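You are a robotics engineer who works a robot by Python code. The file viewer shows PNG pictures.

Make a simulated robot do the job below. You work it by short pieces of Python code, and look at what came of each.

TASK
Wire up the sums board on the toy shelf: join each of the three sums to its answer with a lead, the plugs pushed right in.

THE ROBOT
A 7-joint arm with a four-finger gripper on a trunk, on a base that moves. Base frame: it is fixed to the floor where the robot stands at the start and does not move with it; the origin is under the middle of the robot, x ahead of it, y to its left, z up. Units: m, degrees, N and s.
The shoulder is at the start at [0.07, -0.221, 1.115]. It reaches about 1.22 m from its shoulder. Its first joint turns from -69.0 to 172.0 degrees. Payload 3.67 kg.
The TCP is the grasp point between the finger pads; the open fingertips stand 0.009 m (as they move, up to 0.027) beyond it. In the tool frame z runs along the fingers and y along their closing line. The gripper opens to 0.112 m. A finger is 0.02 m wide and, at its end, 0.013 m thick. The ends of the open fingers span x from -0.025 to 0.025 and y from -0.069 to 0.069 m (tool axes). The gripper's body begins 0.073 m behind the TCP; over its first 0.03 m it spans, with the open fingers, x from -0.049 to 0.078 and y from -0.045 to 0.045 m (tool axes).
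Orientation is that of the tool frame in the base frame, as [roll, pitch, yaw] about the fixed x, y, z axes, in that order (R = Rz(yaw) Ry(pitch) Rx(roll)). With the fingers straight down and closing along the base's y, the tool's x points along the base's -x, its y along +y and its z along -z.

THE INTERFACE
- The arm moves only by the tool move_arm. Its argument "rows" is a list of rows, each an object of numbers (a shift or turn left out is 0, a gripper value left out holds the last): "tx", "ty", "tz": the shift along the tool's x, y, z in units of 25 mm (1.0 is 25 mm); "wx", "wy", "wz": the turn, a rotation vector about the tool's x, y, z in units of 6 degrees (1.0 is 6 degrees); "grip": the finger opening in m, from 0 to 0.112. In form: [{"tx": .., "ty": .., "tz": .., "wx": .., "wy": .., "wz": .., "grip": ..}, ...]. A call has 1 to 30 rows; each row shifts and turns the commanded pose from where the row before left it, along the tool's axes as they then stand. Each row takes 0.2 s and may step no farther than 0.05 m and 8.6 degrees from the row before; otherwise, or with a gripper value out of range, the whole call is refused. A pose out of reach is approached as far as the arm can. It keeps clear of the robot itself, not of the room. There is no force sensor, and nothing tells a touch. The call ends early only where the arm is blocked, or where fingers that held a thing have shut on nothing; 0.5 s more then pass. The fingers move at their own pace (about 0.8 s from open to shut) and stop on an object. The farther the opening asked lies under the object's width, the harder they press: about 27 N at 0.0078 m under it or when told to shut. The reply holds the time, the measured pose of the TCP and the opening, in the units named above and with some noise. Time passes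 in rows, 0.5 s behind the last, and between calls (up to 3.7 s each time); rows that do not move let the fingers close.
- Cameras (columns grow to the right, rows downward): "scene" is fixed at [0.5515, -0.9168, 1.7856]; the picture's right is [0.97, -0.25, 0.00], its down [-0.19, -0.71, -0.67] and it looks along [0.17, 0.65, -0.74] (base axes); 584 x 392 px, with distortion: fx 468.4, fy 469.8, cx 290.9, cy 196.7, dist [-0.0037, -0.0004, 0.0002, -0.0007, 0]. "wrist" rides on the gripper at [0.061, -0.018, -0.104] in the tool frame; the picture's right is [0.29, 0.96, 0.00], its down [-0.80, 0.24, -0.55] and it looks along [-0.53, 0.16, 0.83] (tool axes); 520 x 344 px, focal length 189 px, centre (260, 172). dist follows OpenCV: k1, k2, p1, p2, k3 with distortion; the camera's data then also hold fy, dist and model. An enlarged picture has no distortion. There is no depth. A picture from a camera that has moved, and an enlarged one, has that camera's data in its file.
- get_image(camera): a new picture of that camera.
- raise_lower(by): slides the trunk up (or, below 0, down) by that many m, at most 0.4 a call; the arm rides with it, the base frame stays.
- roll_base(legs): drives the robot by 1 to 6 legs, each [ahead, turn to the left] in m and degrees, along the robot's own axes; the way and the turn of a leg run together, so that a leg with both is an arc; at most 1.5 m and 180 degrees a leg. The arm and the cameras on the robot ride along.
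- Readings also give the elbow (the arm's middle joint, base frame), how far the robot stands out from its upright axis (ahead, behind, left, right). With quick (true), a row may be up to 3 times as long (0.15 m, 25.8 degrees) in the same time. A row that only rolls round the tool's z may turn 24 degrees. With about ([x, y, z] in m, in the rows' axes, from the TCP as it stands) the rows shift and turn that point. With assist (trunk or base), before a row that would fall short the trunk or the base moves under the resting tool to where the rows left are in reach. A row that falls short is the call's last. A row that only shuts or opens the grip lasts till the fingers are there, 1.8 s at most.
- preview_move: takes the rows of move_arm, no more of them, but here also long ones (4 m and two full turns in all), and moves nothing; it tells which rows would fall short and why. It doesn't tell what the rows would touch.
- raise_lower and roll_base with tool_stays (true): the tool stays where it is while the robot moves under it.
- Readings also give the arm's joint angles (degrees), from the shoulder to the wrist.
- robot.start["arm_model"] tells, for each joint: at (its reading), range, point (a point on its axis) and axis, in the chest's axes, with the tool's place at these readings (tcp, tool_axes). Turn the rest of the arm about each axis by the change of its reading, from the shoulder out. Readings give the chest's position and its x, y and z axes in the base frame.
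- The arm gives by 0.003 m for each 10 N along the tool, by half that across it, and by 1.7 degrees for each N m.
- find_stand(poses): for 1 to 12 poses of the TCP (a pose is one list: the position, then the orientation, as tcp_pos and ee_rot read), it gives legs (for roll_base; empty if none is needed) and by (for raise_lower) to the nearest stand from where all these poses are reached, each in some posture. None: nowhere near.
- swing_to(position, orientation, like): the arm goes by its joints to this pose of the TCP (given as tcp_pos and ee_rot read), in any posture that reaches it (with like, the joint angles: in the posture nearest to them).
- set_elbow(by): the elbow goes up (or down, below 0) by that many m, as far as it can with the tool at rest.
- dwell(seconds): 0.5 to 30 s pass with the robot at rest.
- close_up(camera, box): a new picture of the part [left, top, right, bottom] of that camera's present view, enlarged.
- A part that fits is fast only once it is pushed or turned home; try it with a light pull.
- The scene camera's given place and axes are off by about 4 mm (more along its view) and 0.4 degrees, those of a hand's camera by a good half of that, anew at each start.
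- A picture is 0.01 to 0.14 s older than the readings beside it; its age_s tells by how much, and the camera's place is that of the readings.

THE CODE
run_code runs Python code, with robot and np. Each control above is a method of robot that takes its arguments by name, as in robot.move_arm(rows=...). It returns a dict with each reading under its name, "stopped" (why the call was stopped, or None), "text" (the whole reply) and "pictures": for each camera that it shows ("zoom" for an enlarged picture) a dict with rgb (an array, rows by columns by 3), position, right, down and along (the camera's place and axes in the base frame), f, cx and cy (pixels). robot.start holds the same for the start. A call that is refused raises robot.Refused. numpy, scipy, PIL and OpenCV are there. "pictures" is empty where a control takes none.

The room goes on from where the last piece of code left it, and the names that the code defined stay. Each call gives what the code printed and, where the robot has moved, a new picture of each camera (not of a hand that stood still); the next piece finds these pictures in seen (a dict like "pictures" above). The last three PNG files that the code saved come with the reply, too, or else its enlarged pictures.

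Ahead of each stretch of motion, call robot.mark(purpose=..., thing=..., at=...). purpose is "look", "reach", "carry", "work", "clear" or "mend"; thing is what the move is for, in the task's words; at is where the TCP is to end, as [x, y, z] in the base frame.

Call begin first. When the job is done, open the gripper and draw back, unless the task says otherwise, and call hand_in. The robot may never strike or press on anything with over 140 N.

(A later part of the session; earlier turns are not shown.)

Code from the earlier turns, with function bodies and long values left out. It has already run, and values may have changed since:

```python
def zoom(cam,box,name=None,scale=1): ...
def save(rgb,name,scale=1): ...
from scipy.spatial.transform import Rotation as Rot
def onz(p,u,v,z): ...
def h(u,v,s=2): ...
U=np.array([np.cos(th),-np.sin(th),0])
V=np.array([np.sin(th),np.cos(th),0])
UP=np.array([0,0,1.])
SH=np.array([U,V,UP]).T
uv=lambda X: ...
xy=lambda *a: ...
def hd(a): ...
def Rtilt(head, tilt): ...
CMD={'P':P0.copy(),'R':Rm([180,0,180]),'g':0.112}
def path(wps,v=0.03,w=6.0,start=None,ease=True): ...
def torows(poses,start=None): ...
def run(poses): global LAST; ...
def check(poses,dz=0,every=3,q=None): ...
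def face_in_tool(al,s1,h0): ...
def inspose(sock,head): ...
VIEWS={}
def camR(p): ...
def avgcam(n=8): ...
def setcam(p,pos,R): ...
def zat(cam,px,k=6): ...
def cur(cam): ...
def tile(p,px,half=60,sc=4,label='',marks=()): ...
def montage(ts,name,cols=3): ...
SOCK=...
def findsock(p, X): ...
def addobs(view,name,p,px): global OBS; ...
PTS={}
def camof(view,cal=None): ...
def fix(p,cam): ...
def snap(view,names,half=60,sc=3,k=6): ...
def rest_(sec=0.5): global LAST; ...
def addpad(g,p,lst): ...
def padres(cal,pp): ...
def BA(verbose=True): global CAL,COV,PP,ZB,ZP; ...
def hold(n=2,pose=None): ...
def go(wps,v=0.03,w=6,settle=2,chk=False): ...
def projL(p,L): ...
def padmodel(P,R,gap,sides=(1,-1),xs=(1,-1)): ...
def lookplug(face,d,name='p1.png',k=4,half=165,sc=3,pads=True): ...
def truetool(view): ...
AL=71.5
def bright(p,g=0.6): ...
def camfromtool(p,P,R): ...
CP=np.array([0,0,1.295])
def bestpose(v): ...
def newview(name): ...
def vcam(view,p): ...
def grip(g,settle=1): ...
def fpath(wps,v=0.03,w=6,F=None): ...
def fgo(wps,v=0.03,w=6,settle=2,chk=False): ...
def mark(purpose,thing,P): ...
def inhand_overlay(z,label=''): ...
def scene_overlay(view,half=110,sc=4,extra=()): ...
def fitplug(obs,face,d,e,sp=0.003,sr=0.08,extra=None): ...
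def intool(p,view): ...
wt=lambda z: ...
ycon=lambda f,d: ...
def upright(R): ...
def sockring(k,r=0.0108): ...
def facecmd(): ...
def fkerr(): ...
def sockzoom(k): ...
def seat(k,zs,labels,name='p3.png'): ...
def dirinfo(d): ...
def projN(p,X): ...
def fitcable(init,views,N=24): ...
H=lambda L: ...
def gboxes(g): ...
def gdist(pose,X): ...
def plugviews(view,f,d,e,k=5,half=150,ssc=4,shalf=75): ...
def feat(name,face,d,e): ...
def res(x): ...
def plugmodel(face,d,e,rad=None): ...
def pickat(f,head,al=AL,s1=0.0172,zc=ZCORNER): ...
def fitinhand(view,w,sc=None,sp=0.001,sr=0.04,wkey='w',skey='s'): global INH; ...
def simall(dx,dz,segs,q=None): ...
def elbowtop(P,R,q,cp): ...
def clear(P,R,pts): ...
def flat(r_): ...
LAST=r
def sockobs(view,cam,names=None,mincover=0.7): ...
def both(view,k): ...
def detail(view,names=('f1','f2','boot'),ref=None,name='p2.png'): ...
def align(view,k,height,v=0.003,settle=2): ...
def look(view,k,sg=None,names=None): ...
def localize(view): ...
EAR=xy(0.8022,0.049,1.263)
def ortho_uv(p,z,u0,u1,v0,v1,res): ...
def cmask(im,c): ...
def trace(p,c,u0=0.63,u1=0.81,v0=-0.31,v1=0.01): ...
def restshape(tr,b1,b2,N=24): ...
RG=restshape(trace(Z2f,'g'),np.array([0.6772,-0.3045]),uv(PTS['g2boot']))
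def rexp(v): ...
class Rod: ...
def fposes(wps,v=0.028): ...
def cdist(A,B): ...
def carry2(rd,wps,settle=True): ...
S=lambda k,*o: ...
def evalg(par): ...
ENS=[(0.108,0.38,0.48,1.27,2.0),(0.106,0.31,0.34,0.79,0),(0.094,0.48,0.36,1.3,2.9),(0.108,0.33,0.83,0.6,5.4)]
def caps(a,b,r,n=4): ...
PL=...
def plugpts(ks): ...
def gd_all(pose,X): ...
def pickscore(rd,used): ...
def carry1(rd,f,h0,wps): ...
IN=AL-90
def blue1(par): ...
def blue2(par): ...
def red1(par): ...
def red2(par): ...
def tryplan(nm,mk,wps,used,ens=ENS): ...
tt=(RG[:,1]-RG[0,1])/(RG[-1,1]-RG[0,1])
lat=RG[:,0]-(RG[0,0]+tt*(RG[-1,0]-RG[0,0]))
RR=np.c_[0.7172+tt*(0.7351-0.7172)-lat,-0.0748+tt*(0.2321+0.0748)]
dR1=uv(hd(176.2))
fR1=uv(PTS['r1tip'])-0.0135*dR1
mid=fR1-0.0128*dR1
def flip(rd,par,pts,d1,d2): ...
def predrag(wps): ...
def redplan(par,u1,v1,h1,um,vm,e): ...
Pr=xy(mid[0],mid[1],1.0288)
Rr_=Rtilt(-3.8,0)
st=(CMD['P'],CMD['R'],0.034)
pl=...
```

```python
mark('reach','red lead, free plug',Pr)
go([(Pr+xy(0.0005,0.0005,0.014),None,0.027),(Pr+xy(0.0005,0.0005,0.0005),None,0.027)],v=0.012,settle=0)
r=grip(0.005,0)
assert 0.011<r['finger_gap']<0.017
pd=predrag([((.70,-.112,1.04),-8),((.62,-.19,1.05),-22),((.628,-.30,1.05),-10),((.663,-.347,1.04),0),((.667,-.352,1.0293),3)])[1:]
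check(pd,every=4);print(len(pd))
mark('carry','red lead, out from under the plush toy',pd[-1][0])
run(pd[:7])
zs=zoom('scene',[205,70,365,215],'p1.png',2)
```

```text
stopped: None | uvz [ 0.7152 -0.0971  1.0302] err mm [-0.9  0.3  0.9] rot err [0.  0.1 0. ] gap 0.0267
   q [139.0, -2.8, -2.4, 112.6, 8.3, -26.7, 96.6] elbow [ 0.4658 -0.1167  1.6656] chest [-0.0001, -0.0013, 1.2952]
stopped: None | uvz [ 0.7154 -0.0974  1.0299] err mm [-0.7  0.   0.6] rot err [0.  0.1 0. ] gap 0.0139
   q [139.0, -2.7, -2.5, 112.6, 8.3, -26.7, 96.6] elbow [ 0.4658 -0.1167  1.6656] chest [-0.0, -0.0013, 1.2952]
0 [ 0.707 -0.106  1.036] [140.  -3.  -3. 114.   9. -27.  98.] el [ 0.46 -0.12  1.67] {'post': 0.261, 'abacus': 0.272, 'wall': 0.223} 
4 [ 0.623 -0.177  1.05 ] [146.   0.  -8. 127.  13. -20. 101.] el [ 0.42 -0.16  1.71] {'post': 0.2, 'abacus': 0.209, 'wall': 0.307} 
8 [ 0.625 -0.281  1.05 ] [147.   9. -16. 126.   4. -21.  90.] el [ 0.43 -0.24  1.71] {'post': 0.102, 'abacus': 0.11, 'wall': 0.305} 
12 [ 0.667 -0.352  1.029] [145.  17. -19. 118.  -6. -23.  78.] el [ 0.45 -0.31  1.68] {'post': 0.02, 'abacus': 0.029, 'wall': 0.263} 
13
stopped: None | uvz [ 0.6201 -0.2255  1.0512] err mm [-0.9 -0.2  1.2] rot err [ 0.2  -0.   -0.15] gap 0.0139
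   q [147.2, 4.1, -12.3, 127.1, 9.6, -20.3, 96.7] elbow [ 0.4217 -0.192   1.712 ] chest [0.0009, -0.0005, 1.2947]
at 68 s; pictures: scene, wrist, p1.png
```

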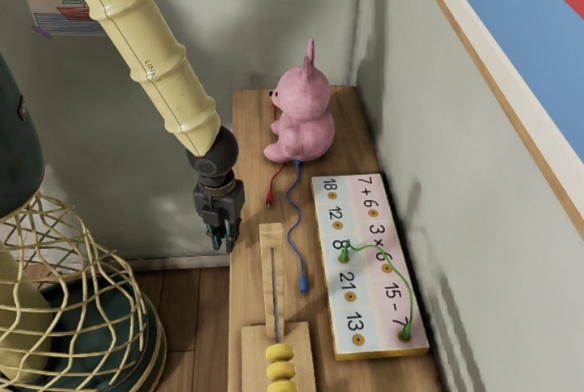

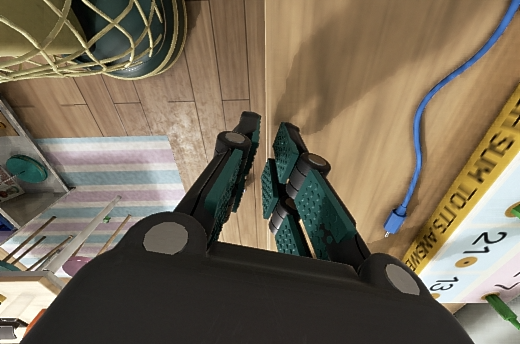

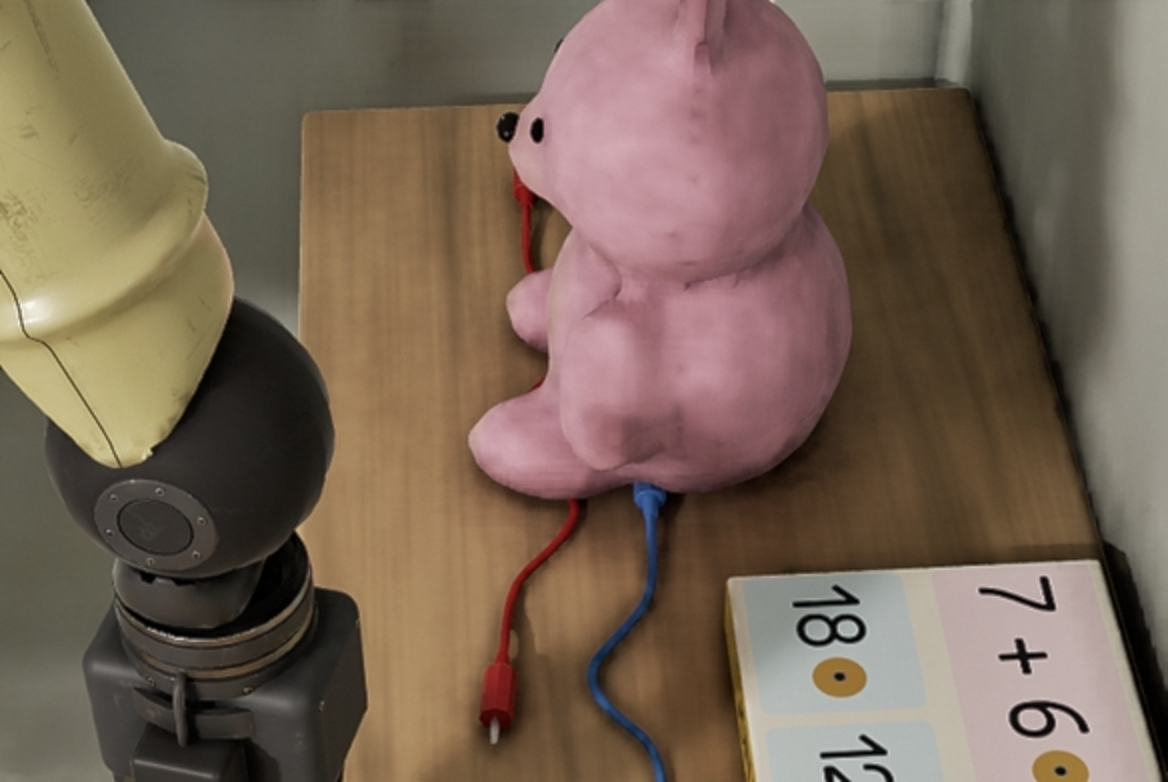

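```python
print(CMD['g'])
z=zat('scene',(269,200));psr=bright(fix(z,'scene'),0.75);save(tile(psr,(292,195),80,5),'p1.png')
```

```text
0.014
at 68 s; pictures: p1.png
```

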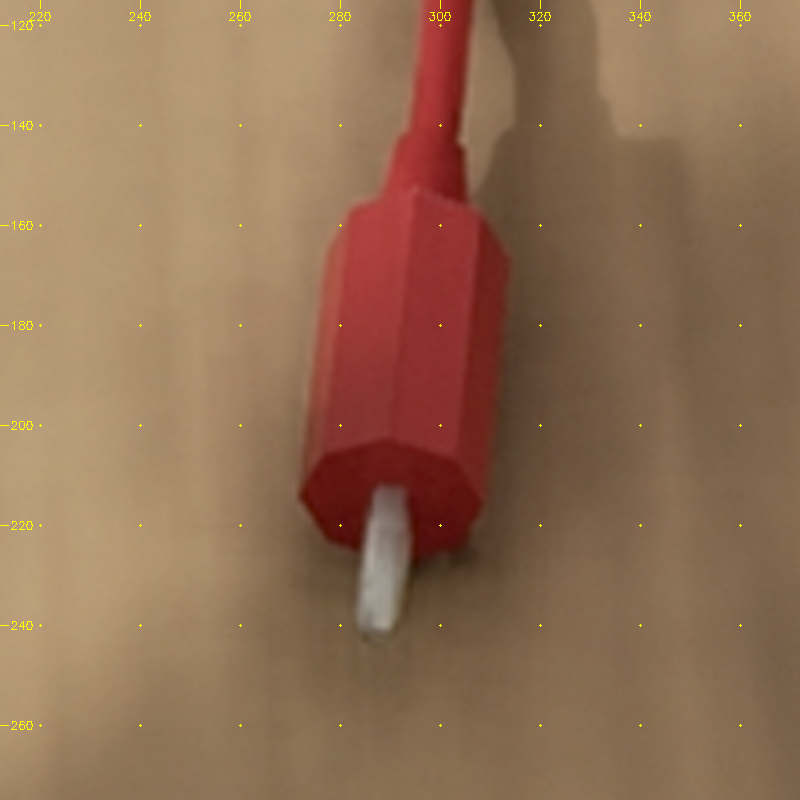

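```python
tp=onz(psr,287,241,ZP);bt=onz(psr,299,144.5,ZP);d_=(tp-bt)/np.linalg.norm(tp-bt);print(uv(tp),np.linalg.norm(tp-bt),dirinfo(d_))
hR=np.degrees(np.arctan2(-d_@U,d_@V))%360-180;m_=tp-0.0263*d_;Pr=np.array([m_[0],m_[1],1.029])+xy(0.0005,0,0);Rr_=Rtilt(hR,0)
mark('mend','red lead, free plug',Pr)
go([(Pr+xy(-0.02,-0.026,0.028),Rr_,0.03),(Pr+[0,0,0.017],Rr_,0.03),(Pr,Rr_,0.03)],v=0.022,settle=0)
r=grip(0.005,0)
assert 0.011<r['finger_gap']<0.017
pd=path([(xy(w[0]),Rtilt(w[1],0)) for w in [((.692,-.12,1.04),-11),((.622,-.19,1.05),-22),((.628,-.30,1.05),-10),((.661,-.343,1.04),0),((.665,-.348,1.0293),3)]],v=0.026)
print(len(pd),{p[2] for p in pd})
mark('carry','red lead, out from under the plush toy',pd[-1][0])
run(pd[:5])
zs=zoom('scene',[205,70,365,215],'p1.png',2)
```

```text
[ 0.7072 -0.1261  1.0069] 0.049153444889167085 heading 172.8 pitch(down) -0.0
stopped: None | uvz [ 0.7113 -0.1003  1.0298] err mm [ 0.3 -0.3  0.8] rot err [-0.1  -0.2  -0.09] gap 0.0302
   q [139.3, -3.3, -3.0, 113.2, 9.7, -26.6, 98.7] elbow [ 0.4591 -0.1105  1.6652] chest [0.0011, -0.0002, 1.2952]
stopped: None | uvz [ 0.71   -0.1001  1.0302] err mm [-0.9 -0.1  1.2] rot err [-0.1  -0.2  -0.09] gap 0.0141
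   q [139.4, -3.3, -2.9, 113.3, 9.8, -26.5, 98.7] elbow [ 0.4591 -0.1105  1.6652] chest [0.0008, -0.0002, 1.2952]
13 {0.005}
stopped: None | uvz [ 0.6226 -0.1813  1.0508] err mm [-2.  -2.3  1. ] rot err [-0.1   0.1  -0.37] gap 0.0141
   q [146.7, 0.6, -8.5, 126.9, 12.3, -20.3, 101.7] elbow [ 0.4238 -0.1604  1.71  ] chest [0.0011, -0.0005, 1.2951]
at 72 s; pictures: scene, wrist, p1.png
```

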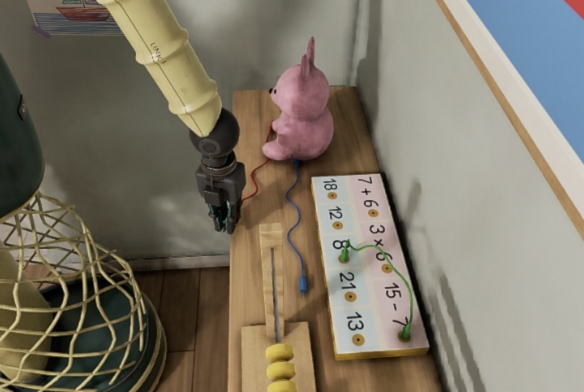

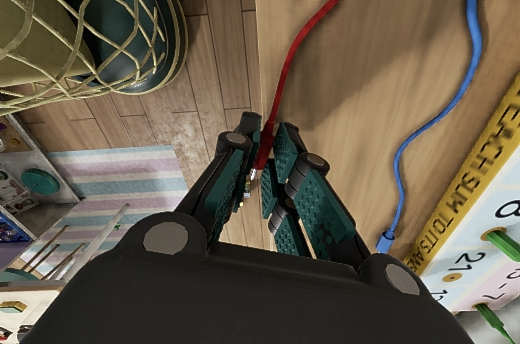

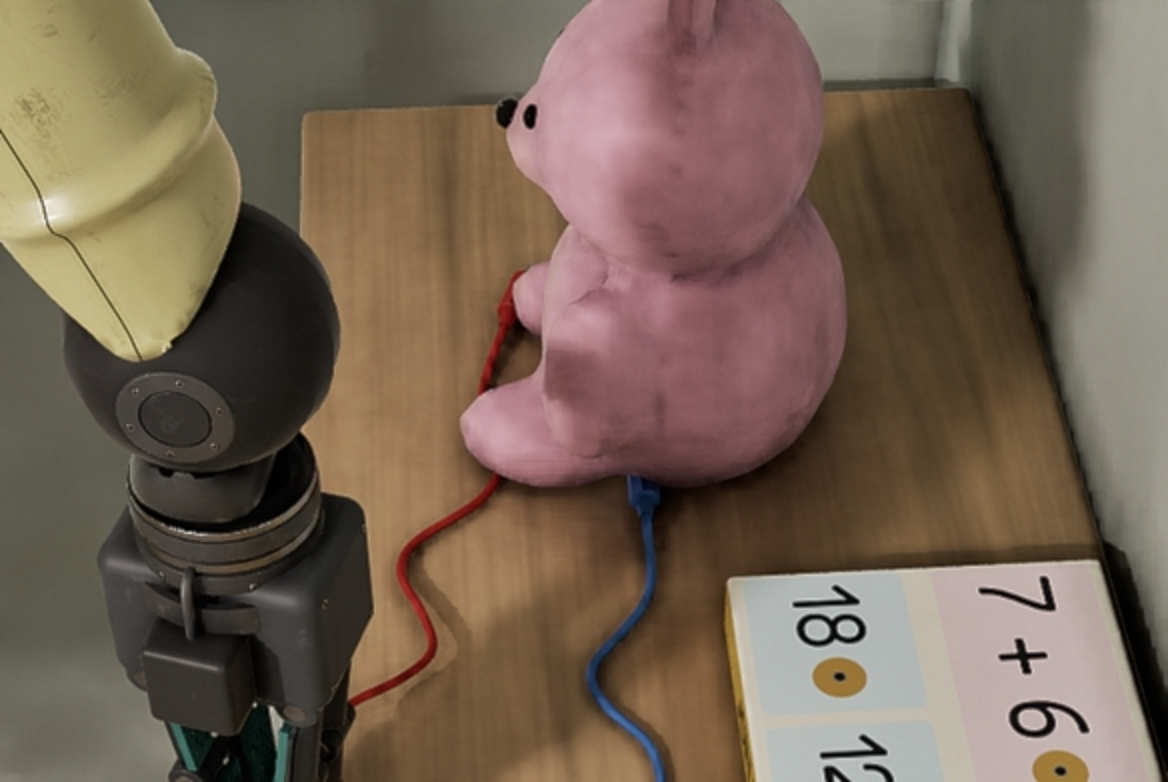

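```python
pd=path([(xy(w[0]),Rtilt(w[1],0)) for w in [((.565,-.245,1.055),-28),((.585,-.315,1.055),-15),((.655,-.343,1.045),0),((.665,-.348,1.0293),3)]],v=0.026)
check(pd,every=2);print(robot.preview_move(rows=torows(pd))['text'])
run(pd)
zs=zoom('scene',[195,95,375,315],'p1.png',2);zs2=zoom('scene',[225,120,325,190],'p2.png',2)
```

```text
0 [ 0.61  -0.187  1.051] [147.   1.  -9. 129.  13. -19. 102.] el [ 0.42 -0.16  1.71] {'post': 0.195, 'abacus': 0.204, 'wall': 0.32} 
2 [ 0.57  -0.225  1.054] [150.   3. -13. 134.  13. -17. 101.] el [ 0.4  -0.19  1.73] {'post': 0.178, 'abacus': 0.186, 'wall': 0.36} 
4 [ 0.568 -0.272  1.055] [151.   7. -17. 133.   9. -17.  97.] el [ 0.4  -0.23  1.73] {'post': 0.141, 'abacus': 0.147, 'wall': 0.362} 
6 [ 0.588 -0.318  1.055] [151.  12. -21. 130.   2. -19.  89.] el [ 0.41 -0.27  1.72] {'post': 0.095, 'abacus': 0.1, 'wall': 0.342} 
8 [ 0.639 -0.337  1.049] [148.  15. -20. 123.  -3. -22.  83.] el [ 0.43 -0.29  1.7 ] {'post': 0.047, 'abacus': 0.054, 'wall': 0.291} 
10 [ 0.665 -0.348  1.029] [145.  17. -19. 119.  -7. -23.  78.] el [ 0.45 -0.31  1.68] {'post': 0.025, 'abacus': 0.034, 'wall': 0.265} 
every row is in reach
stopped: None | uvz [ 0.6639 -0.3479  1.0299] err mm [-1.1  0.1  0.6] rot err [-0.2 -0.2 -0. ] gap 0.0141
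   q [145.0, 16.9, -18.7, 118.6, -6.4, -23.0, 78.2] elbow [ 0.4458 -0.3073  1.6793] chest [0.0006, -0.0004, 1.2945]
at 75 s; pictures: scene, wrist, p1.png, p2.png
```

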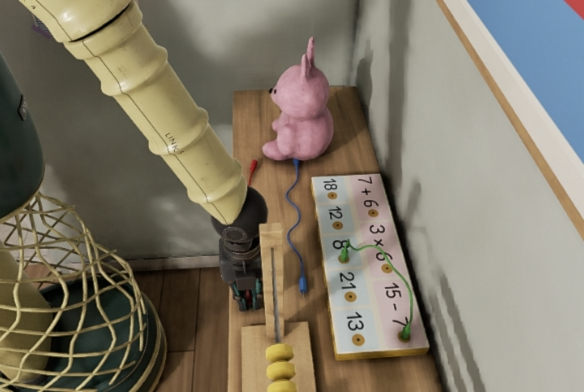

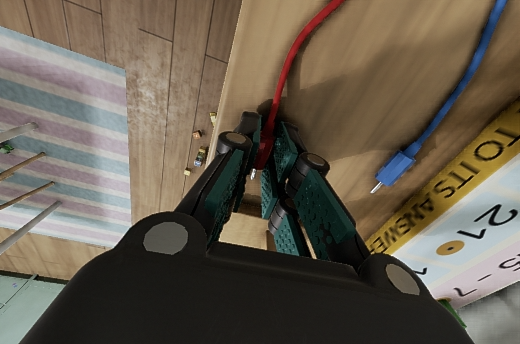

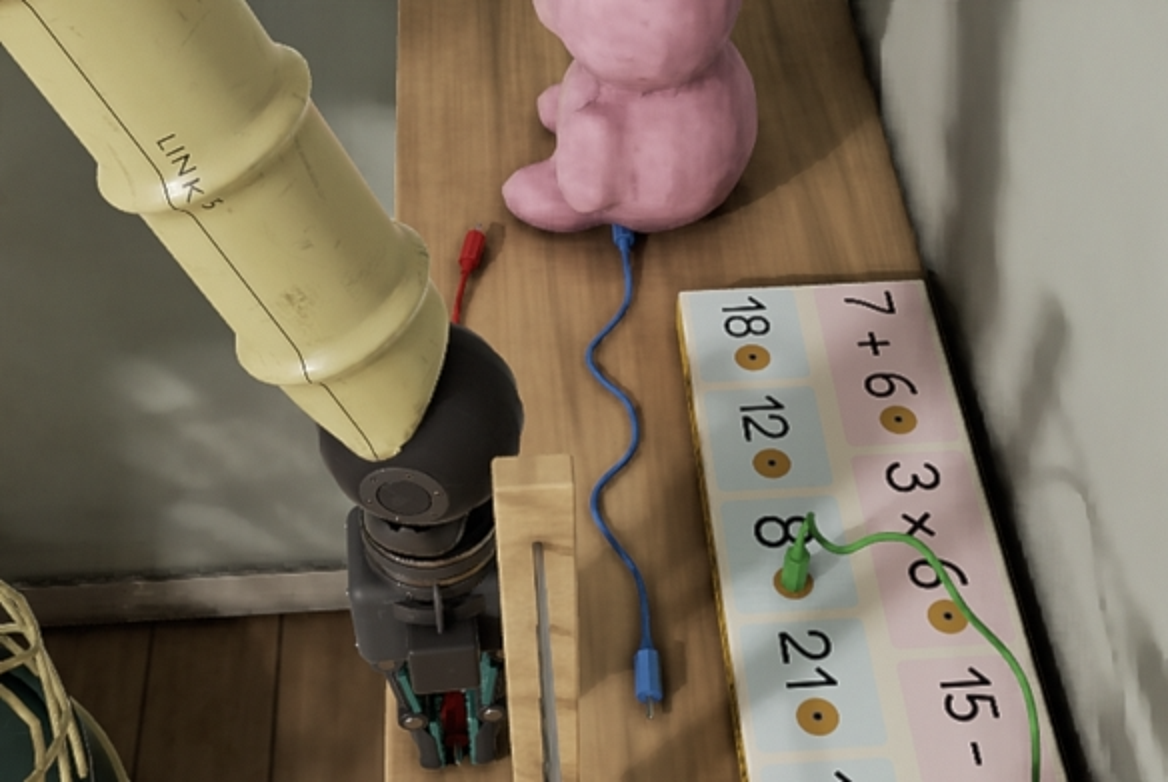

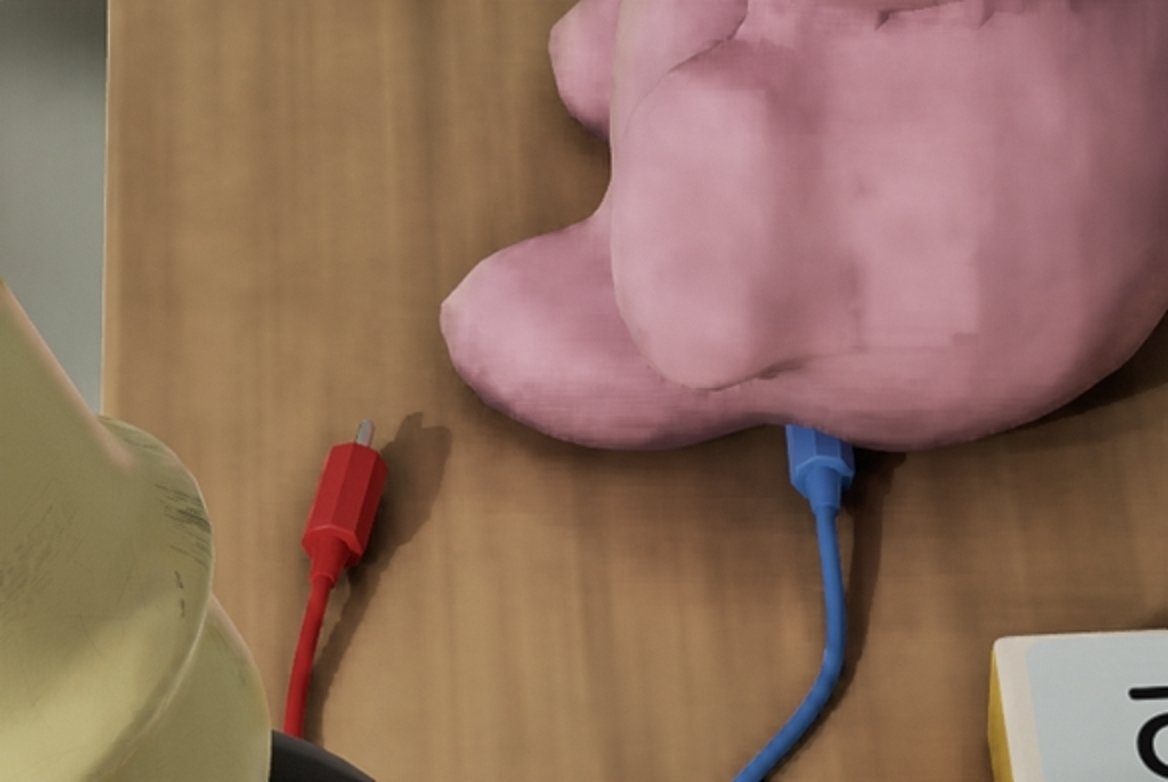

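```python
p_=fix(zs2,'scene');tp=onz(p_,*h(367,424),ZP);bt=onz(p_,*h(322,582),ZP);dR=(tp-bt)/np.linalg.norm(tp-bt);print(uv(tp),np.linalg.norm(tp-bt),dirinfo(dR));fR=tp-0.0135*dR;ER=UP.copy()
def headof(d): return np.degrees(np.arctan2(-d@U,d@V))
Pg,Rg=pickat(fR,headof(dR))
mark('clear','red lead, near plug',CMD['P']+xy(0,0.01,0.035))
st=(CMD['P'],CMD['R'],0.031);run([st])
pl=path([(CMD['P']+xy(0,0.012,0.035),None),(xy(0.667,-0.16,1.125),Rtilt(-4,22)),(Pg-0.025*dR+[0,0,0.055],Rtilt(headof(dR),66)),(Pg-0.008*dR+[0,0,0.025],Rg)],v=0.032,w=7)
check(pl,every=2)
mark('reach','red lead, far plug',Pg)
run(pl[:8]);rest=pl[8:];newview('r1');VIEWS['r1']['sg']=np.array([.002]*3+[.005]*3);sockobs('r1','wrist');localize('r1')
zw=zoom('wrist',[150,0,400,165],'p1.png',2);zw2=zoom('wrist',[150,100,370,245],'p2.png',2);zs=zoom('scene',[215,190,345,325],'p3.png',2)
```

```text
[0.6817 0.0362 1.0069] 0.04947830309404954 heading 348.1 pitch(down) -0.0
stopped: None | uvz [ 0.6639 -0.3484  1.0298] err mm [-1.1 -0.4  0.5] rot err [-0.2 -0.2 -0. ] gap 0.0311
   q [145.0, 17.0, -18.8, 118.7, -6.4, -23.0, 78.2] elbow [ 0.4448 -0.306   1.6796] chest [0.0008, -0.0005, 1.2944]
0 [ 0.665 -0.344  1.046] [146.  16. -19. 119.  -6. -25.  78.] el [ 0.44 -0.31  1.69] {'post': 0.028, 'abacus': 0.038, 'wall': 0.265} 
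2 [ 0.665 -0.309  1.085] [151.  17. -16. 119.  -4. -29.  79.] el [ 0.4  -0.32  1.71] {'post': 0.044, 'abacus': 0.054, 'wall': 0.265} 
4 [ 0.666 -0.246  1.11 ] [154.  19. -11. 120.   1. -31.  82.] el [ 0.39 -0.33  1.72] {'post': 0.079, 'abacus': 0.092, 'wall': 0.266} 
6 [ 0.667 -0.18   1.124] [154.  21.  -5. 121.   6. -30.  84.] el [ 0.38 -0.35  1.71] {'post': 0.119, 'abacus': 0.131, 'wall': 0.268} 
8 [ 0.667 -0.133  1.124] [153.  29.   1. 122.  10. -26.  83.] el [ 0.39 -0.41  1.68] {'post': 0.128, 'abacus': 0.139, 'wall': 0.272} 
10 [ 0.667 -0.093  1.116] [148.  41.   9. 124.  13. -20.  79.] el [ 0.41 -0.49  1.61] {'post': 0.117, 'abacus': 0.127, 'wall': 0.277} 
12 [ 0.667 -0.058  1.102] [137.  54.  21. 125.  15. -14.  73.] el [ 0.42 -0.57  1.5 ] {'post': 0.103, 'abacus': 0.106, 'wall': 0.28} 
14 [ 0.668 -0.026  1.074] [112.  64.  45. 124.  18. -11.  62.] el [ 0.43 -0.61  1.37] {'post': 0.103, 'abacus': 0.104, 'wall': 0.279} 
15 [ 0.67  -0.019  1.059] [103.  65.  53. 123.  19. -11.  58.] el [ 0.43 -0.61  1.33] {'post': 0.102, 'abacus': 0.103, 'wall': 0.277} 
stopped: None | uvz [ 0.6649 -0.1535  1.1264] err mm [-2.1  0.8  1.5] rot err [ 0.01 -0.16 -0.22] gap 0.0311
   q [153.8, 23.8, -2.0, 121.7, 6.8, -28.6, 85.5] elbow [ 0.3852 -0.3674  1.7082] chest [-0.0009, -0.0005, 1.2954]
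r1 18 [265.9 169.1] r 0.0109 cover 1.00 used
r1 12 [264.4 166. ] r 0.0109 cover 1.00 used
r1 7+6 [265.4 168.1] r 0.0110 cover 1.00 used
   loc [-1.3  0.   0.1 -2.  -0.4 -1.2] res [-0.2 -0.2  0.1  0.1  0.1  0.1]
at 78 s; pictures: scene, wrist, p1.png, p2.png, p3.png
```

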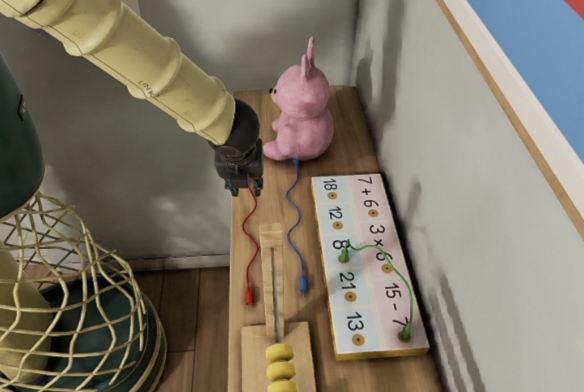

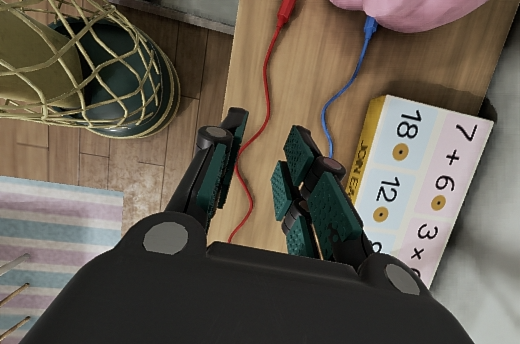

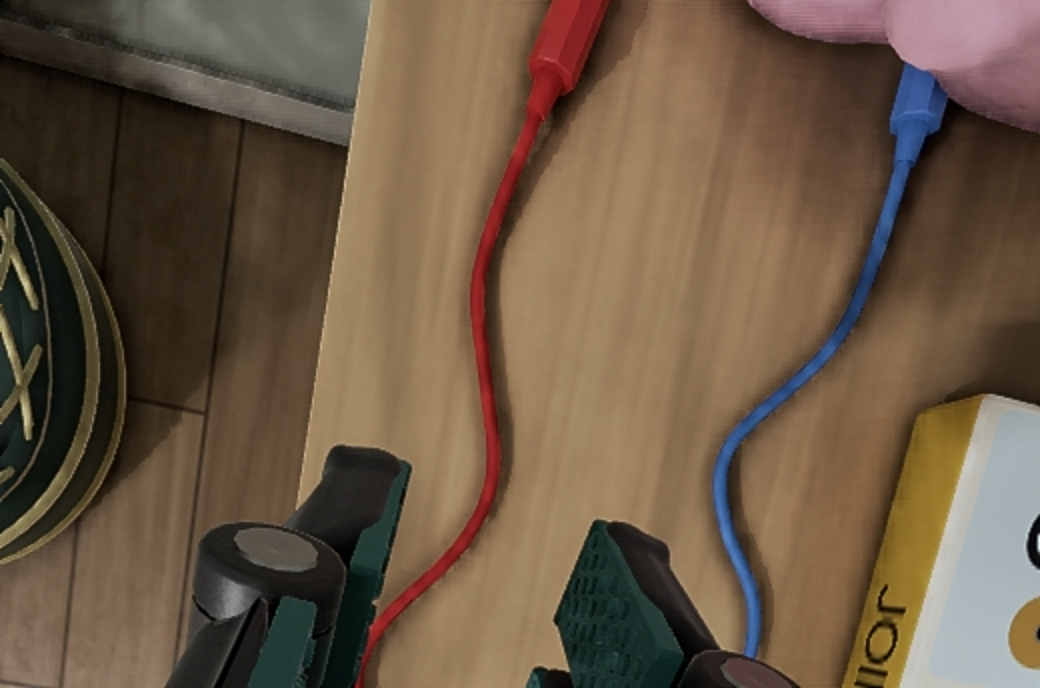

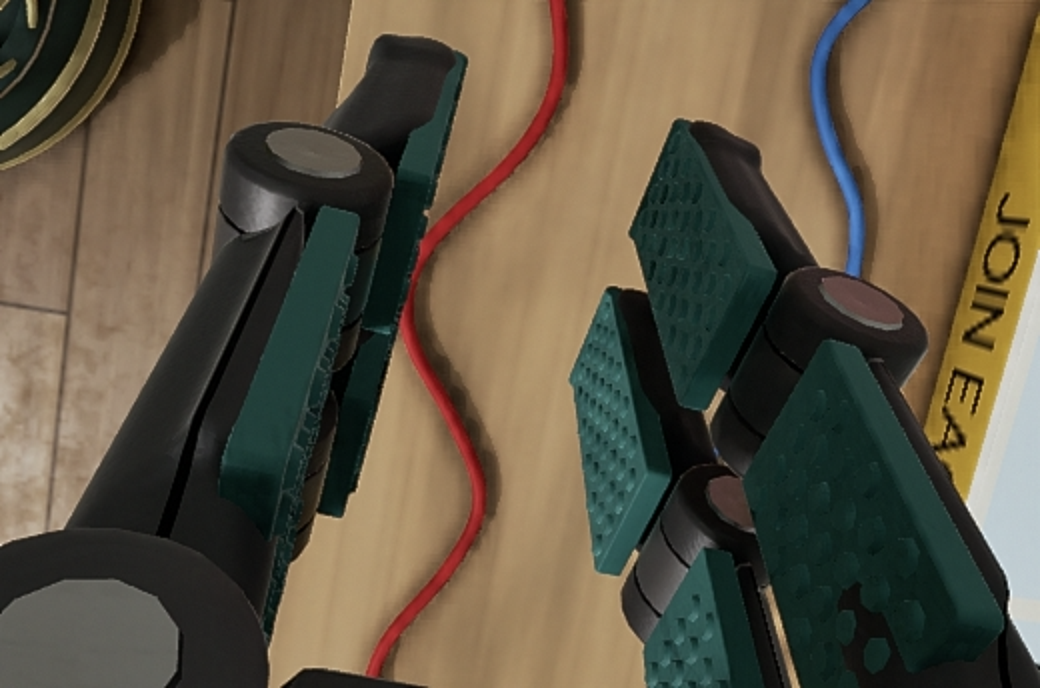

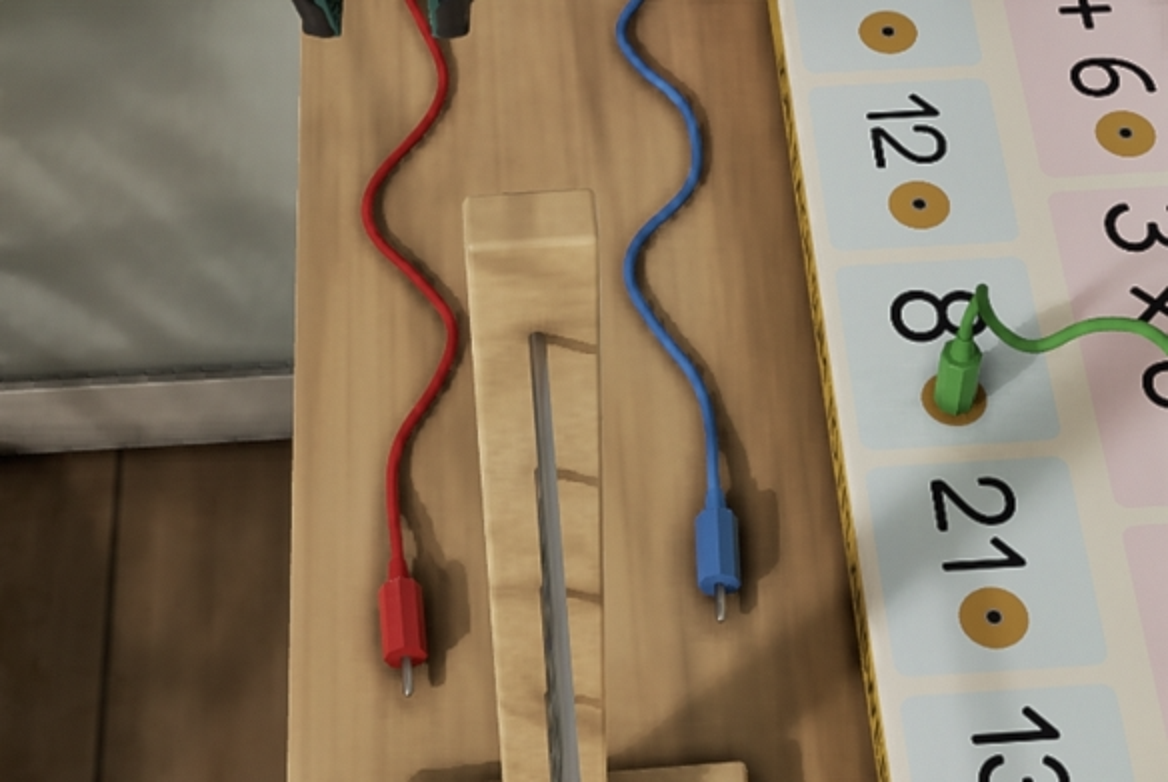

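```python
p_=fix(zs,'scene');t1=onz(p_,*h(408,692),ZP);b1=onz(p_,*h(398,562),ZP);d1=(t1-b1)/np.linalg.norm(t1-b1);print(uv(t1),dirinfo(d1))
ta=trace(p_,'r',0.63,0.72,-0.32,-0.11);tb=trace(vcam('r1',zw),'r',0.63,0.72,-0.12,-0.01);print(ta[-1],tb[20])
tb=tb[20:];tb[:,0]+=np.linspace(ta[-1,0]-tb[0,0],0,len(tb))
RR=restshape(np.vstack([ta,tb]),uv(b1),uv(bt));print(RR[:,0].round(3))
def red2(par): return Rod(RR[::-1],uv(dR),uv(d1),*par),uv(fR),headof(dR)
def r2path(um,vm,zm,tm,e): return [((0,-.005,.02),headof(dR),AL-3),((um,vm,zm),-5,tm),(S('18',-.02,.0,.05),e,IN),(S('18'),e,IN)]
for args in[(.73,-.05,1.085,25,0),(.73,-.05,1.085,25,-30),(.73,-.05,1.085,25,30),(.70,-.12,1.085,25,0),(.77,-.06,1.06,50,0),(.72,-.05,1.14,10,0)]:
    tryplan(str(args),red2,r2path(*args),['8','18'])
cpth=fposes([(fR,Rg),(fR+xy(0,-.005,.02),Rtilt(-12,AL-3)),(xy(.73,-.05,1.085),Rtilt(-5,25)),(SOCK['18']+xy(-.02,0,.05),Rtilt(0,IN)),(SOCK['18'],Rtilt(0,IN))])
check(rest+cpth,every=3)
q,pts=elbowtop(CMD['P'],CMD['R'],np.array(LAST['joint angles']),CP);print('top',q.round(),uv(pts[3]));check(rest+cpth,every=3,q=q)
print([round(float((gd_all(p,PL[:,:3]@SH.T)-PL[:,3]).min()),3) for p in cpth],gd_all(cpth[-1],PTS['ear1']))
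```

```text
[ 0.6652 -0.3729  1.0069] heading 183.6 pitch(down) -0.0
[ 0.6797 -0.11  ] [ 0.6792 -0.11  ]
length 0.33644000186840384
[0.662 0.661 0.66  0.661 0.665 0.672 0.678 0.682 0.678 0.67  0.662 0.654 0.651 0.655 0.663 0.671 0.678 0.68  0.677 0.673 0.668 0.665 0.666 0.669
 0.672]
(0.73, -0.05, 1.085, 25, 0)
    (array([ 0.672, -0.362,  1.007]), 133, 6) {'board': 0.016, 'abacus': 0.044, 'wall': 0.088, 'plush': 0.177, 'plugs': 0.021, 'green': 0.028, 'own': -0.018}
    (array([ 0.668, -0.359,  1.007]), 134, 2) {'board': 0.012, 'abacus': 0.048, 'wall': 0.089, 'plush': 0.163, 'plugs': 0.028, 'green': 0.036, 'own': -0.035}
    (array([ 0.665, -0.362,  1.007]), 134, 0) {'board': 0.014, 'abacus': 0.046, 'wall': 0.089, 'plush': 0.162, 'plugs': 0.027, 'green': 0.036, 'own': -0.035}
    (array([ 0.678, -0.365,  1.007]), 135, 7) {'board': 0.018, 'abacus': 0.041, 'wall': 0.089, 'plush': 0.177, 'plugs': 0.02, 'green': 0.028, 'own': -0.008}
(0.73, -0.05, 1.085, 25, -30)
    (array([ 0.667, -0.365,  1.007]), 139, 4) {'board': 0.024, 'abacus': 0.044, 'wall': 0.107, 'plush': 0.158, 'plugs': 0.034, 'green': 0.047, 'own': -0.023}
    (array([ 0.665, -0.362,  1.007]), 135, 2) {'board': 0.017, 'abacus': 0.046, 'wall': 0.095, 'plush': 0.162, 'plugs': 0.031, 'green': 0.04, 'own': -0.028}
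    (array([ 0.661, -0.365,  1.007]), 142, 0) {'board': 0.026, 'abacus': 0.048, 'wall': 0.118, 'plush': 0.14, 'plugs': 0.019, 'green': 0.061, 'own': -0.026}
    (array([ 0.672, -0.367,  1.007]), 141, 6) {'board': 0.027, 'abacus': 0.042, 'wall': 0.111, 'plush': 0.159, 'plugs': 0.04, 'green': 0.048, 'own': -0.015}
(0.73, -0.05, 1.085, 25, 30)
    (array([ 0.677, -0.359,  1.007]), 129, 7) {'board': 0.013, 'abacus': 0.045, 'wall': 0.074, 'plush': 0.19, 'plugs': 0.009, 'green': 0.016, 'own': -0.014}
    (array([ 0.669, -0.359,  1.007]), 136, 3) {'board': 0.016, 'abacus': 0.05, 'wall': 0.095, 'plush': 0.158, 'plugs': 0.029, 'green': 0.041, 'own': -0.039}
    (array([ 0.67 , -0.36 ,  1.007]), 131, 0) {'board': 0.003, 'abacus': 0.047, 'wall': 0.075, 'plush': 0.17, 'plugs': 0.017, 'green': 0.026, 'own': -0.03}
    (array([ 0.681, -0.363,  1.007]), 131, 8) {'board': 0.015, 'abacus': 0.041, 'wall': 0.077, 'plush': 0.19, 'plugs': 0.009, 'green': 0.017, 'own': -0.009}
(0.7, -0.12, 1.085, 25, 0)
    (array([ 0.689, -0.373,  1.007]), 138, 5) {'board': 0.011, 'abacus': 0.036, 'wall': 0.084, 'plush': 0.172, 'plugs': 0.016, 'green': 0.023, 'own': -0.023}
    (array([ 0.677, -0.366,  1.007]), 136, 2) {'board': 0.007, 'abacus': 0.043, 'wall': 0.086, 'plush': 0.163, 'plugs': 0.023, 'green': 0.03, 'own': -0.034}
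    (array([ 0.682, -0.374,  1.007]), 140, 0) {'board': 0.009, 'abacus': 0.037, 'wall': 0.091, 'plush': 0.155, 'plugs': 0.022, 'green': 0.033, 'own': -0.038}
    (array([ 0.696, -0.368,  1.007]), 141, 4) {'board': 0.009, 'abacus': 0.042, 'wall': 0.085, 'plush': 0.157, 'plugs': 0.022, 'green': 0.029, 'own': -0.029}
(0.77, -0.06, 1.06, 50, 0)
    (array([ 0.67 , -0.365,  1.007]), 135, 8) {'board': 0.024, 'abacus': 0.041, 'wall': 0.098, 'plush': 0.178, 'plugs': 0.027, 'green': 0.035, 'own': -0.011}
    (array([ 0.669, -0.361,  1.007]), 135, 2) {'board': 0.012, 'abacus': 0.047, 'wall': 0.09, 'plush': 0.161, 'plugs': 0.029, 'green': 0.036, 'own': -0.036}
    (array([ 0.665, -0.368,  1.007]), 138, 0) {'board': 0.021, 'abacus': 0.042, 'wall': 0.101, 'plush': 0.155, 'plugs': 0.024, 'green': 0.045, 'own': -0.035}
    (array([ 0.673, -0.363,  1.007]), 133, 13) {'board': 0.033, 'abacus': 0.04, 'wall': 0.099, 'plush': 0.19, 'plugs': 0.029, 'green': 0.033, 'own': 0.004}
(0.72, -0.05, 1.14, 10, 0)
    (array([ 0.669, -0.347,  1.007]), 126, 7) {'board': 0.016, 'abacus': 0.055, 'wall': 0.074, 'plush': 0.188, 'plugs': 0.014, 'green': 0.021, 'own': -0.01}
    (array([ 0.668, -0.344,  1.007]), 126, 1) {'board': 0.0, 'abacus': 0.06, 'wall': 0.066, 'plush': 0.174, 'plugs': 0.014, 'green': 0.022, 'own': -0.026}
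    (array([ 0.665, -0.346,  1.007]), 125, 0) {'board': 0.0, 'abacus': 0.058, 'wall': 0.064, 'plush': 0.178, 'plugs': 0.013, 'green': 0.021, 'own': -0.021}
    (array([ 0.675, -0.351,  1.007]), 129, 10) {'board': 0.021, 'abacus': 0.051, 'wall': 0.081, 'plush': 0.188, 'plugs': 0.017, 'green': 0.024, 'own': -0.005}
0 [ 0.667 -0.133  1.124] [152.  29.   1. 122.   9. -26.  84.] el [ 0.39 -0.41  1.68] {'post': 0.128, 'abacus': 0.139, 'wall': 0.272} 
3 [ 0.667 -0.075  1.11 ] [143.  48.  14. 124.  13. -17.  77.] el [ 0.41 -0.54  1.56] {'post': 0.108, 'abacus': 0.115, 'wall': 0.279} 
6 [ 0.668 -0.026  1.074] [112.  64.  46. 124.  17. -11.  63.] el [ 0.43 -0.61  1.36] {'post': 0.103, 'abacus': 0.104, 'wall': 0.279} 
9 [ 0.672 -0.014  1.05 ] [104.  64.  51. 122.  18. -10.  59.] el [ 0.44 -0.61  1.34] {'post': 0.101, 'abacus': 0.102, 'wall': 0.275} 
12 [ 0.684 -0.029  1.097] [135.  48.  23. 122.  16. -13.  76.] el [ 0.45 -0.52  1.53] {'post': 0.107, 'abacus': 0.115, 'wall': 0.263} 
15 [ 0.711 -0.045  1.124] [145.  28.  11. 117.  15. -23.  85.] el [ 0.44 -0.39  1.65] {'post': 0.171, 'abacus': 0.186, 'wall': 0.23} 
18 [ 0.741 -0.061  1.129] [146.  12.   4. 110.  12. -32.  92.] el [ 0.44 -0.25  1.7 ] {'post': 0.237, 'abacus': 0.249, 'wall': 0.195} 
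21 [ 0.782 -0.083  1.126] [143.  -2.  -2. 102.   7. -40.  97.] el [ 0.44 -0.13  1.69] {'post': 0.284, 'abacus': 0.296, 'wall': 0.15} 
24 [ 0.823 -0.093  1.117] [137. -13.  -9.  94.   1. -47. 102.] el [ 0.45 -0.02  1.64] {'post': 0.306, 'abacus': 0.315, 'wall': 0.107} 
27 [ 0.849 -0.091  1.064] [130. -15. -11.  89.   0. -46. 104.] el [ 0.49 -0.01  1.59] {'post': 0.315, 'abacus': 0.323, 'wall': 0.081} 
top [152.   9. -11. 121.  38. -35.  58.] [ 0.3944 -0.2457  1.7292]
0 [ 0.667 -0.133  1.124] [152.  15.  -8. 122.  41. -33.  55.] el [ 0.4  -0.29  1.72] {'post': 0.128, 'abacus': 0.139, 'wall': 0.272} 
3 [ 0.667 -0.075  1.11 ] [146.  35.   4. 124.  50. -25.  44.] el [ 0.42 -0.45  1.63] {'post': 0.123, 'abacus': 0.132, 'wall': 0.279} 
6 [ 0.668 -0.026  1.074] [125.  55.  27. 124.  59. -19.  25.] el [ 0.45 -0.57  1.45] {'post': 0.102, 'abacus': 0.103, 'wall': 0.279} 
9 [ 0.672 -0.014  1.05 ] [119.  55.  32. 122.  62. -18.  21.] el [ 0.47 -0.56  1.42] {'post': 0.098, 'abacus': 0.099, 'wall': 0.275} 
12 [ 0.684 -0.029  1.097] [139.  37.  13. 122.  54. -21.  42.] el [ 0.46 -0.45  1.59] {'post': 0.128, 'abacus': 0.138, 'wall': 0.263} 
15 [ 0.711 -0.045  1.124] [146.  15.   1. 117.  47. -31.  58.] el [ 0.43 -0.28  1.69] {'post': 0.194, 'abacus': 0.205, 'wall': 0.23} 
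18 [ 0.741 -0.061  1.129] [146.  -2.  -6. 110.  39. -39.  69.] el [ 0.42 -0.13  1.71] {'post': 0.237, 'abacus': 0.249, 'wall': 0.195} 
21 [ 0.782 -0.083  1.126] [141. -15. -14. 102.  32. -45.  77.] el [ 0.43 -0.02  1.67] {'post': 0.284, 'abacus': 0.296, 'wall': 0.15} 
24 [ 0.823 -0.093  1.117] [134. -23. -20.  94.  20. -49.  88.] el [0.44 0.05 1.61] {'post': 0.306, 'abacus': 0.315, 'wall': 0.107} 
27 [ 0.849 -0.091  1.064] [128. -22. -20.  89.  16. -47.  92.] el [0.47 0.05 1.57] {'post': 0.315, 'abacus': 0.323, 'wall': 0.081} 
[0.02, 0.026, 0.037, 0.042, 0.045, 0.048, 0.048, 0.048, 0.049, 0.05, 0.054, 0.06, 0.054, 0.043, 0.033, 0.023, 0.013, 0.005, -0.004, -0.005] [0.0315]
at 78 s; pictures: none, as the robot has not moved
```

```python
print(robot.preview_move(rows=torows(rest))['text'])
run(rest+hold(1,rest[-1]));fkerr();newview('r2');VIEWS['r2']['sg']=np.array([.001]*3+[.0015]*3)
pw,ps=plugviews('r2',fR,dR,ER)
```

```text
every row is in reach
stopped: None | uvz [ 0.6702 -0.0182  1.0597] err mm [0.  0.5 1.1] rot err [-0.03 -0.1   0.04] gap 0.0311
   q [106.5, 64.3, 49.1, 122.9, 26.8, -11.5, 51.1] elbow [ 0.4351 -0.6087  1.3404] chest [0.0003, -0.001, 1.294]
   fk-cmd mm [-1.3  0.8  1.3] [ 0.1  -0.13  0.04]
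wrist {'tip': [273.6, 78.9], 'f0': [274.0, 107.4], 'f1': [295.2, 119.7], 'f7': [247.7, 107.6], 'boot': [240.8, 285.0]}
scene {'tip': [304.4, 155.7], 'f0': [297.0, 166.0], 'f1': [309.1, 170.9], 'f7': [285.5, 168.4], 'boot': [280.2, 240.7]}
at 81 s; pictures: scene, wrist, p1.png
```

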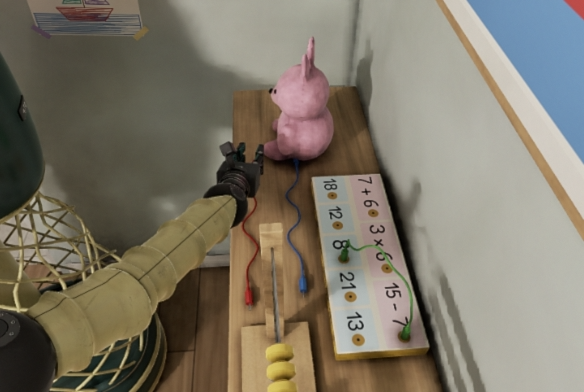

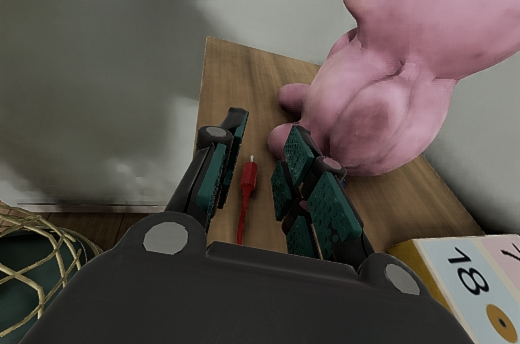

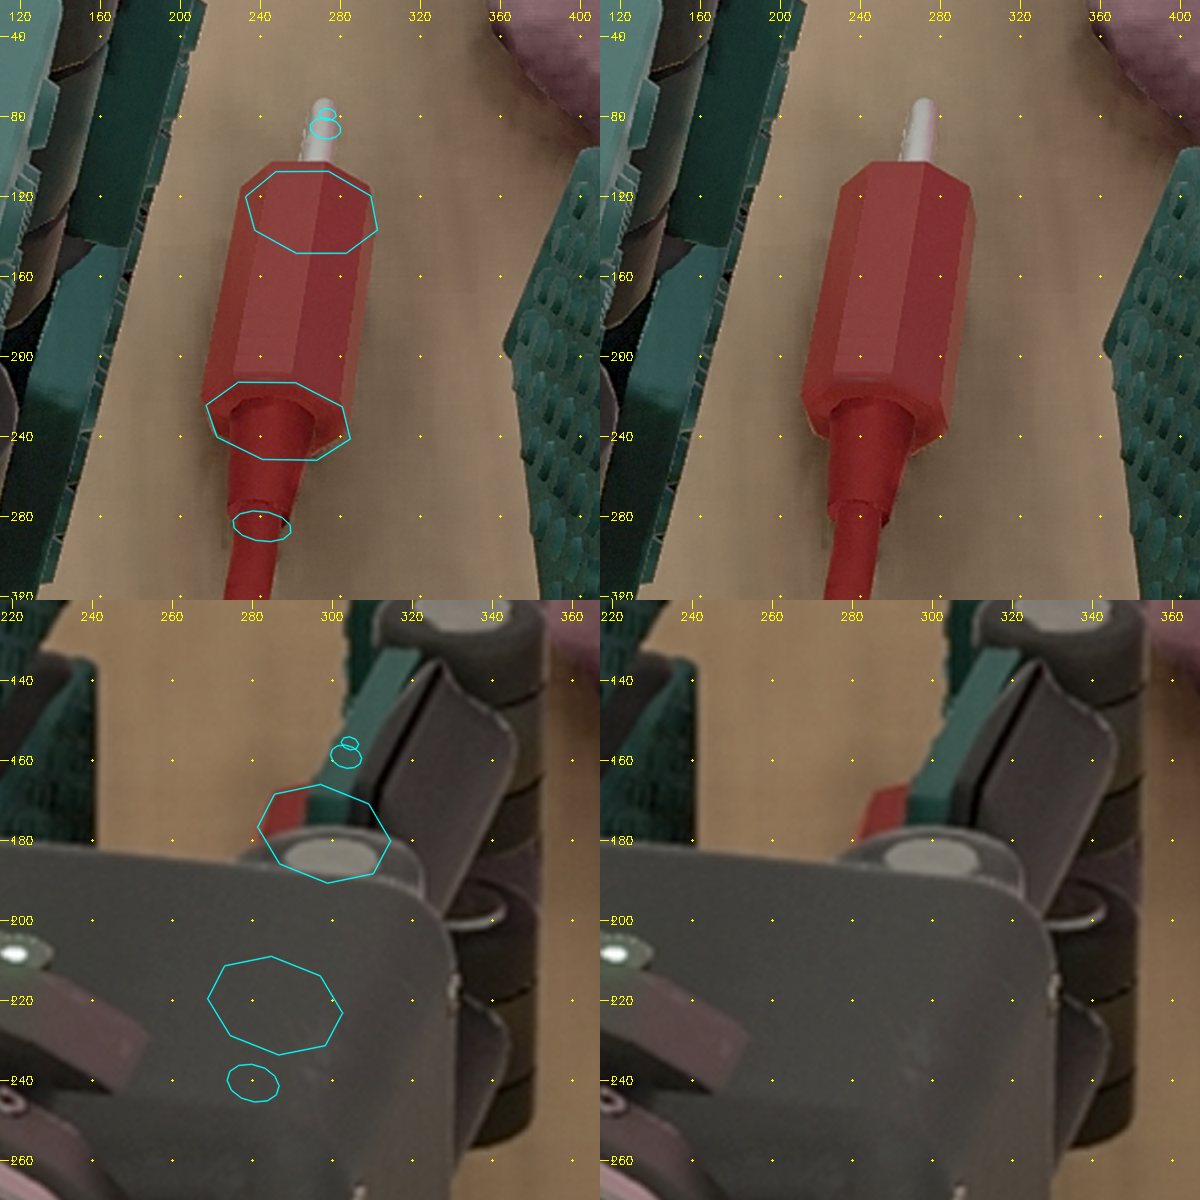

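```python
Pg,Rg=pickat(fR+xy(-0.0003,0,0),headof(dR),zc=1.0016)
go([(Pg-0.001*dR+[0,0,0.008],Rg),(Pg,Rg)],v=0.01,settle=0);fkerr();newview('r3')
pw,ps=plugviews('r3',fR,dR,ER);t_open=tile(pw,(260,172),150,2,'open',projL(pw,plugmodel(fR,dR,ER)))
Pt,Rt=truetool('r3');INH=dict(face=Rt.T@(fR-Pt),d=Rt.T@dR,e=Rt.T@ER);print(INH)
grip(0.005,1);newview('r4');detail('r4',('f0','f1','boot'));save(t_open,'p1.png')
```

```text
stopped: None | uvz [ 0.6696 -0.0108  1.0349] err mm [-1.9  0.1  1.1] rot err [ 0.26 -0.2  -0.02] gap 0.0311
   q [100.7, 63.8, 53.0, 121.7, 27.7, -10.9, 48.0] elbow [ 0.4438 -0.6041  1.3187] chest [0.0004, -0.0011, 1.294]
   fk-cmd mm [-1.4 -0.5  1.8] [ 0.07 -0.11 -0.01]
wrist {'tip': [272.5, 69.6], 'f0': [275.4, 97.5], 'f1': [299.3, 112.5], 'f7': [245.0, 98.0], 'boot': [240.4, 297.9]}
scene {'tip': [304.4, 155.7], 'f0': [297.0, 166.0], 'f1': [309.1, 170.9], 'f7': [285.5, 168.4], 'boot': [280.2, 240.7]}
{'face': array([-0.0152,  0.001 ,  0.0421]), 'd': array([0.3181, 0.0003, 0.948 ]), 'e': array([ 0.948 , -0.0015, -0.3181])}
stopped: None | uvz [ 0.6691 -0.0104  1.0347] err mm [-2.4  0.5  0.9] rot err [0.07 0.   0.04] gap 0.0142
   q [100.5, 63.8, 53.2, 121.8, 27.8, -10.8, 47.9] elbow [ 0.4451 -0.6066  1.3197] chest [0.0003, -0.001, 1.294]
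{'f0': [278.2, 59.9], 'f1': [306.6, 77.7], 'boot': [236.8, 297.7]}
at 83 s; pictures: scene, wrist, p2.png, p1.png
```

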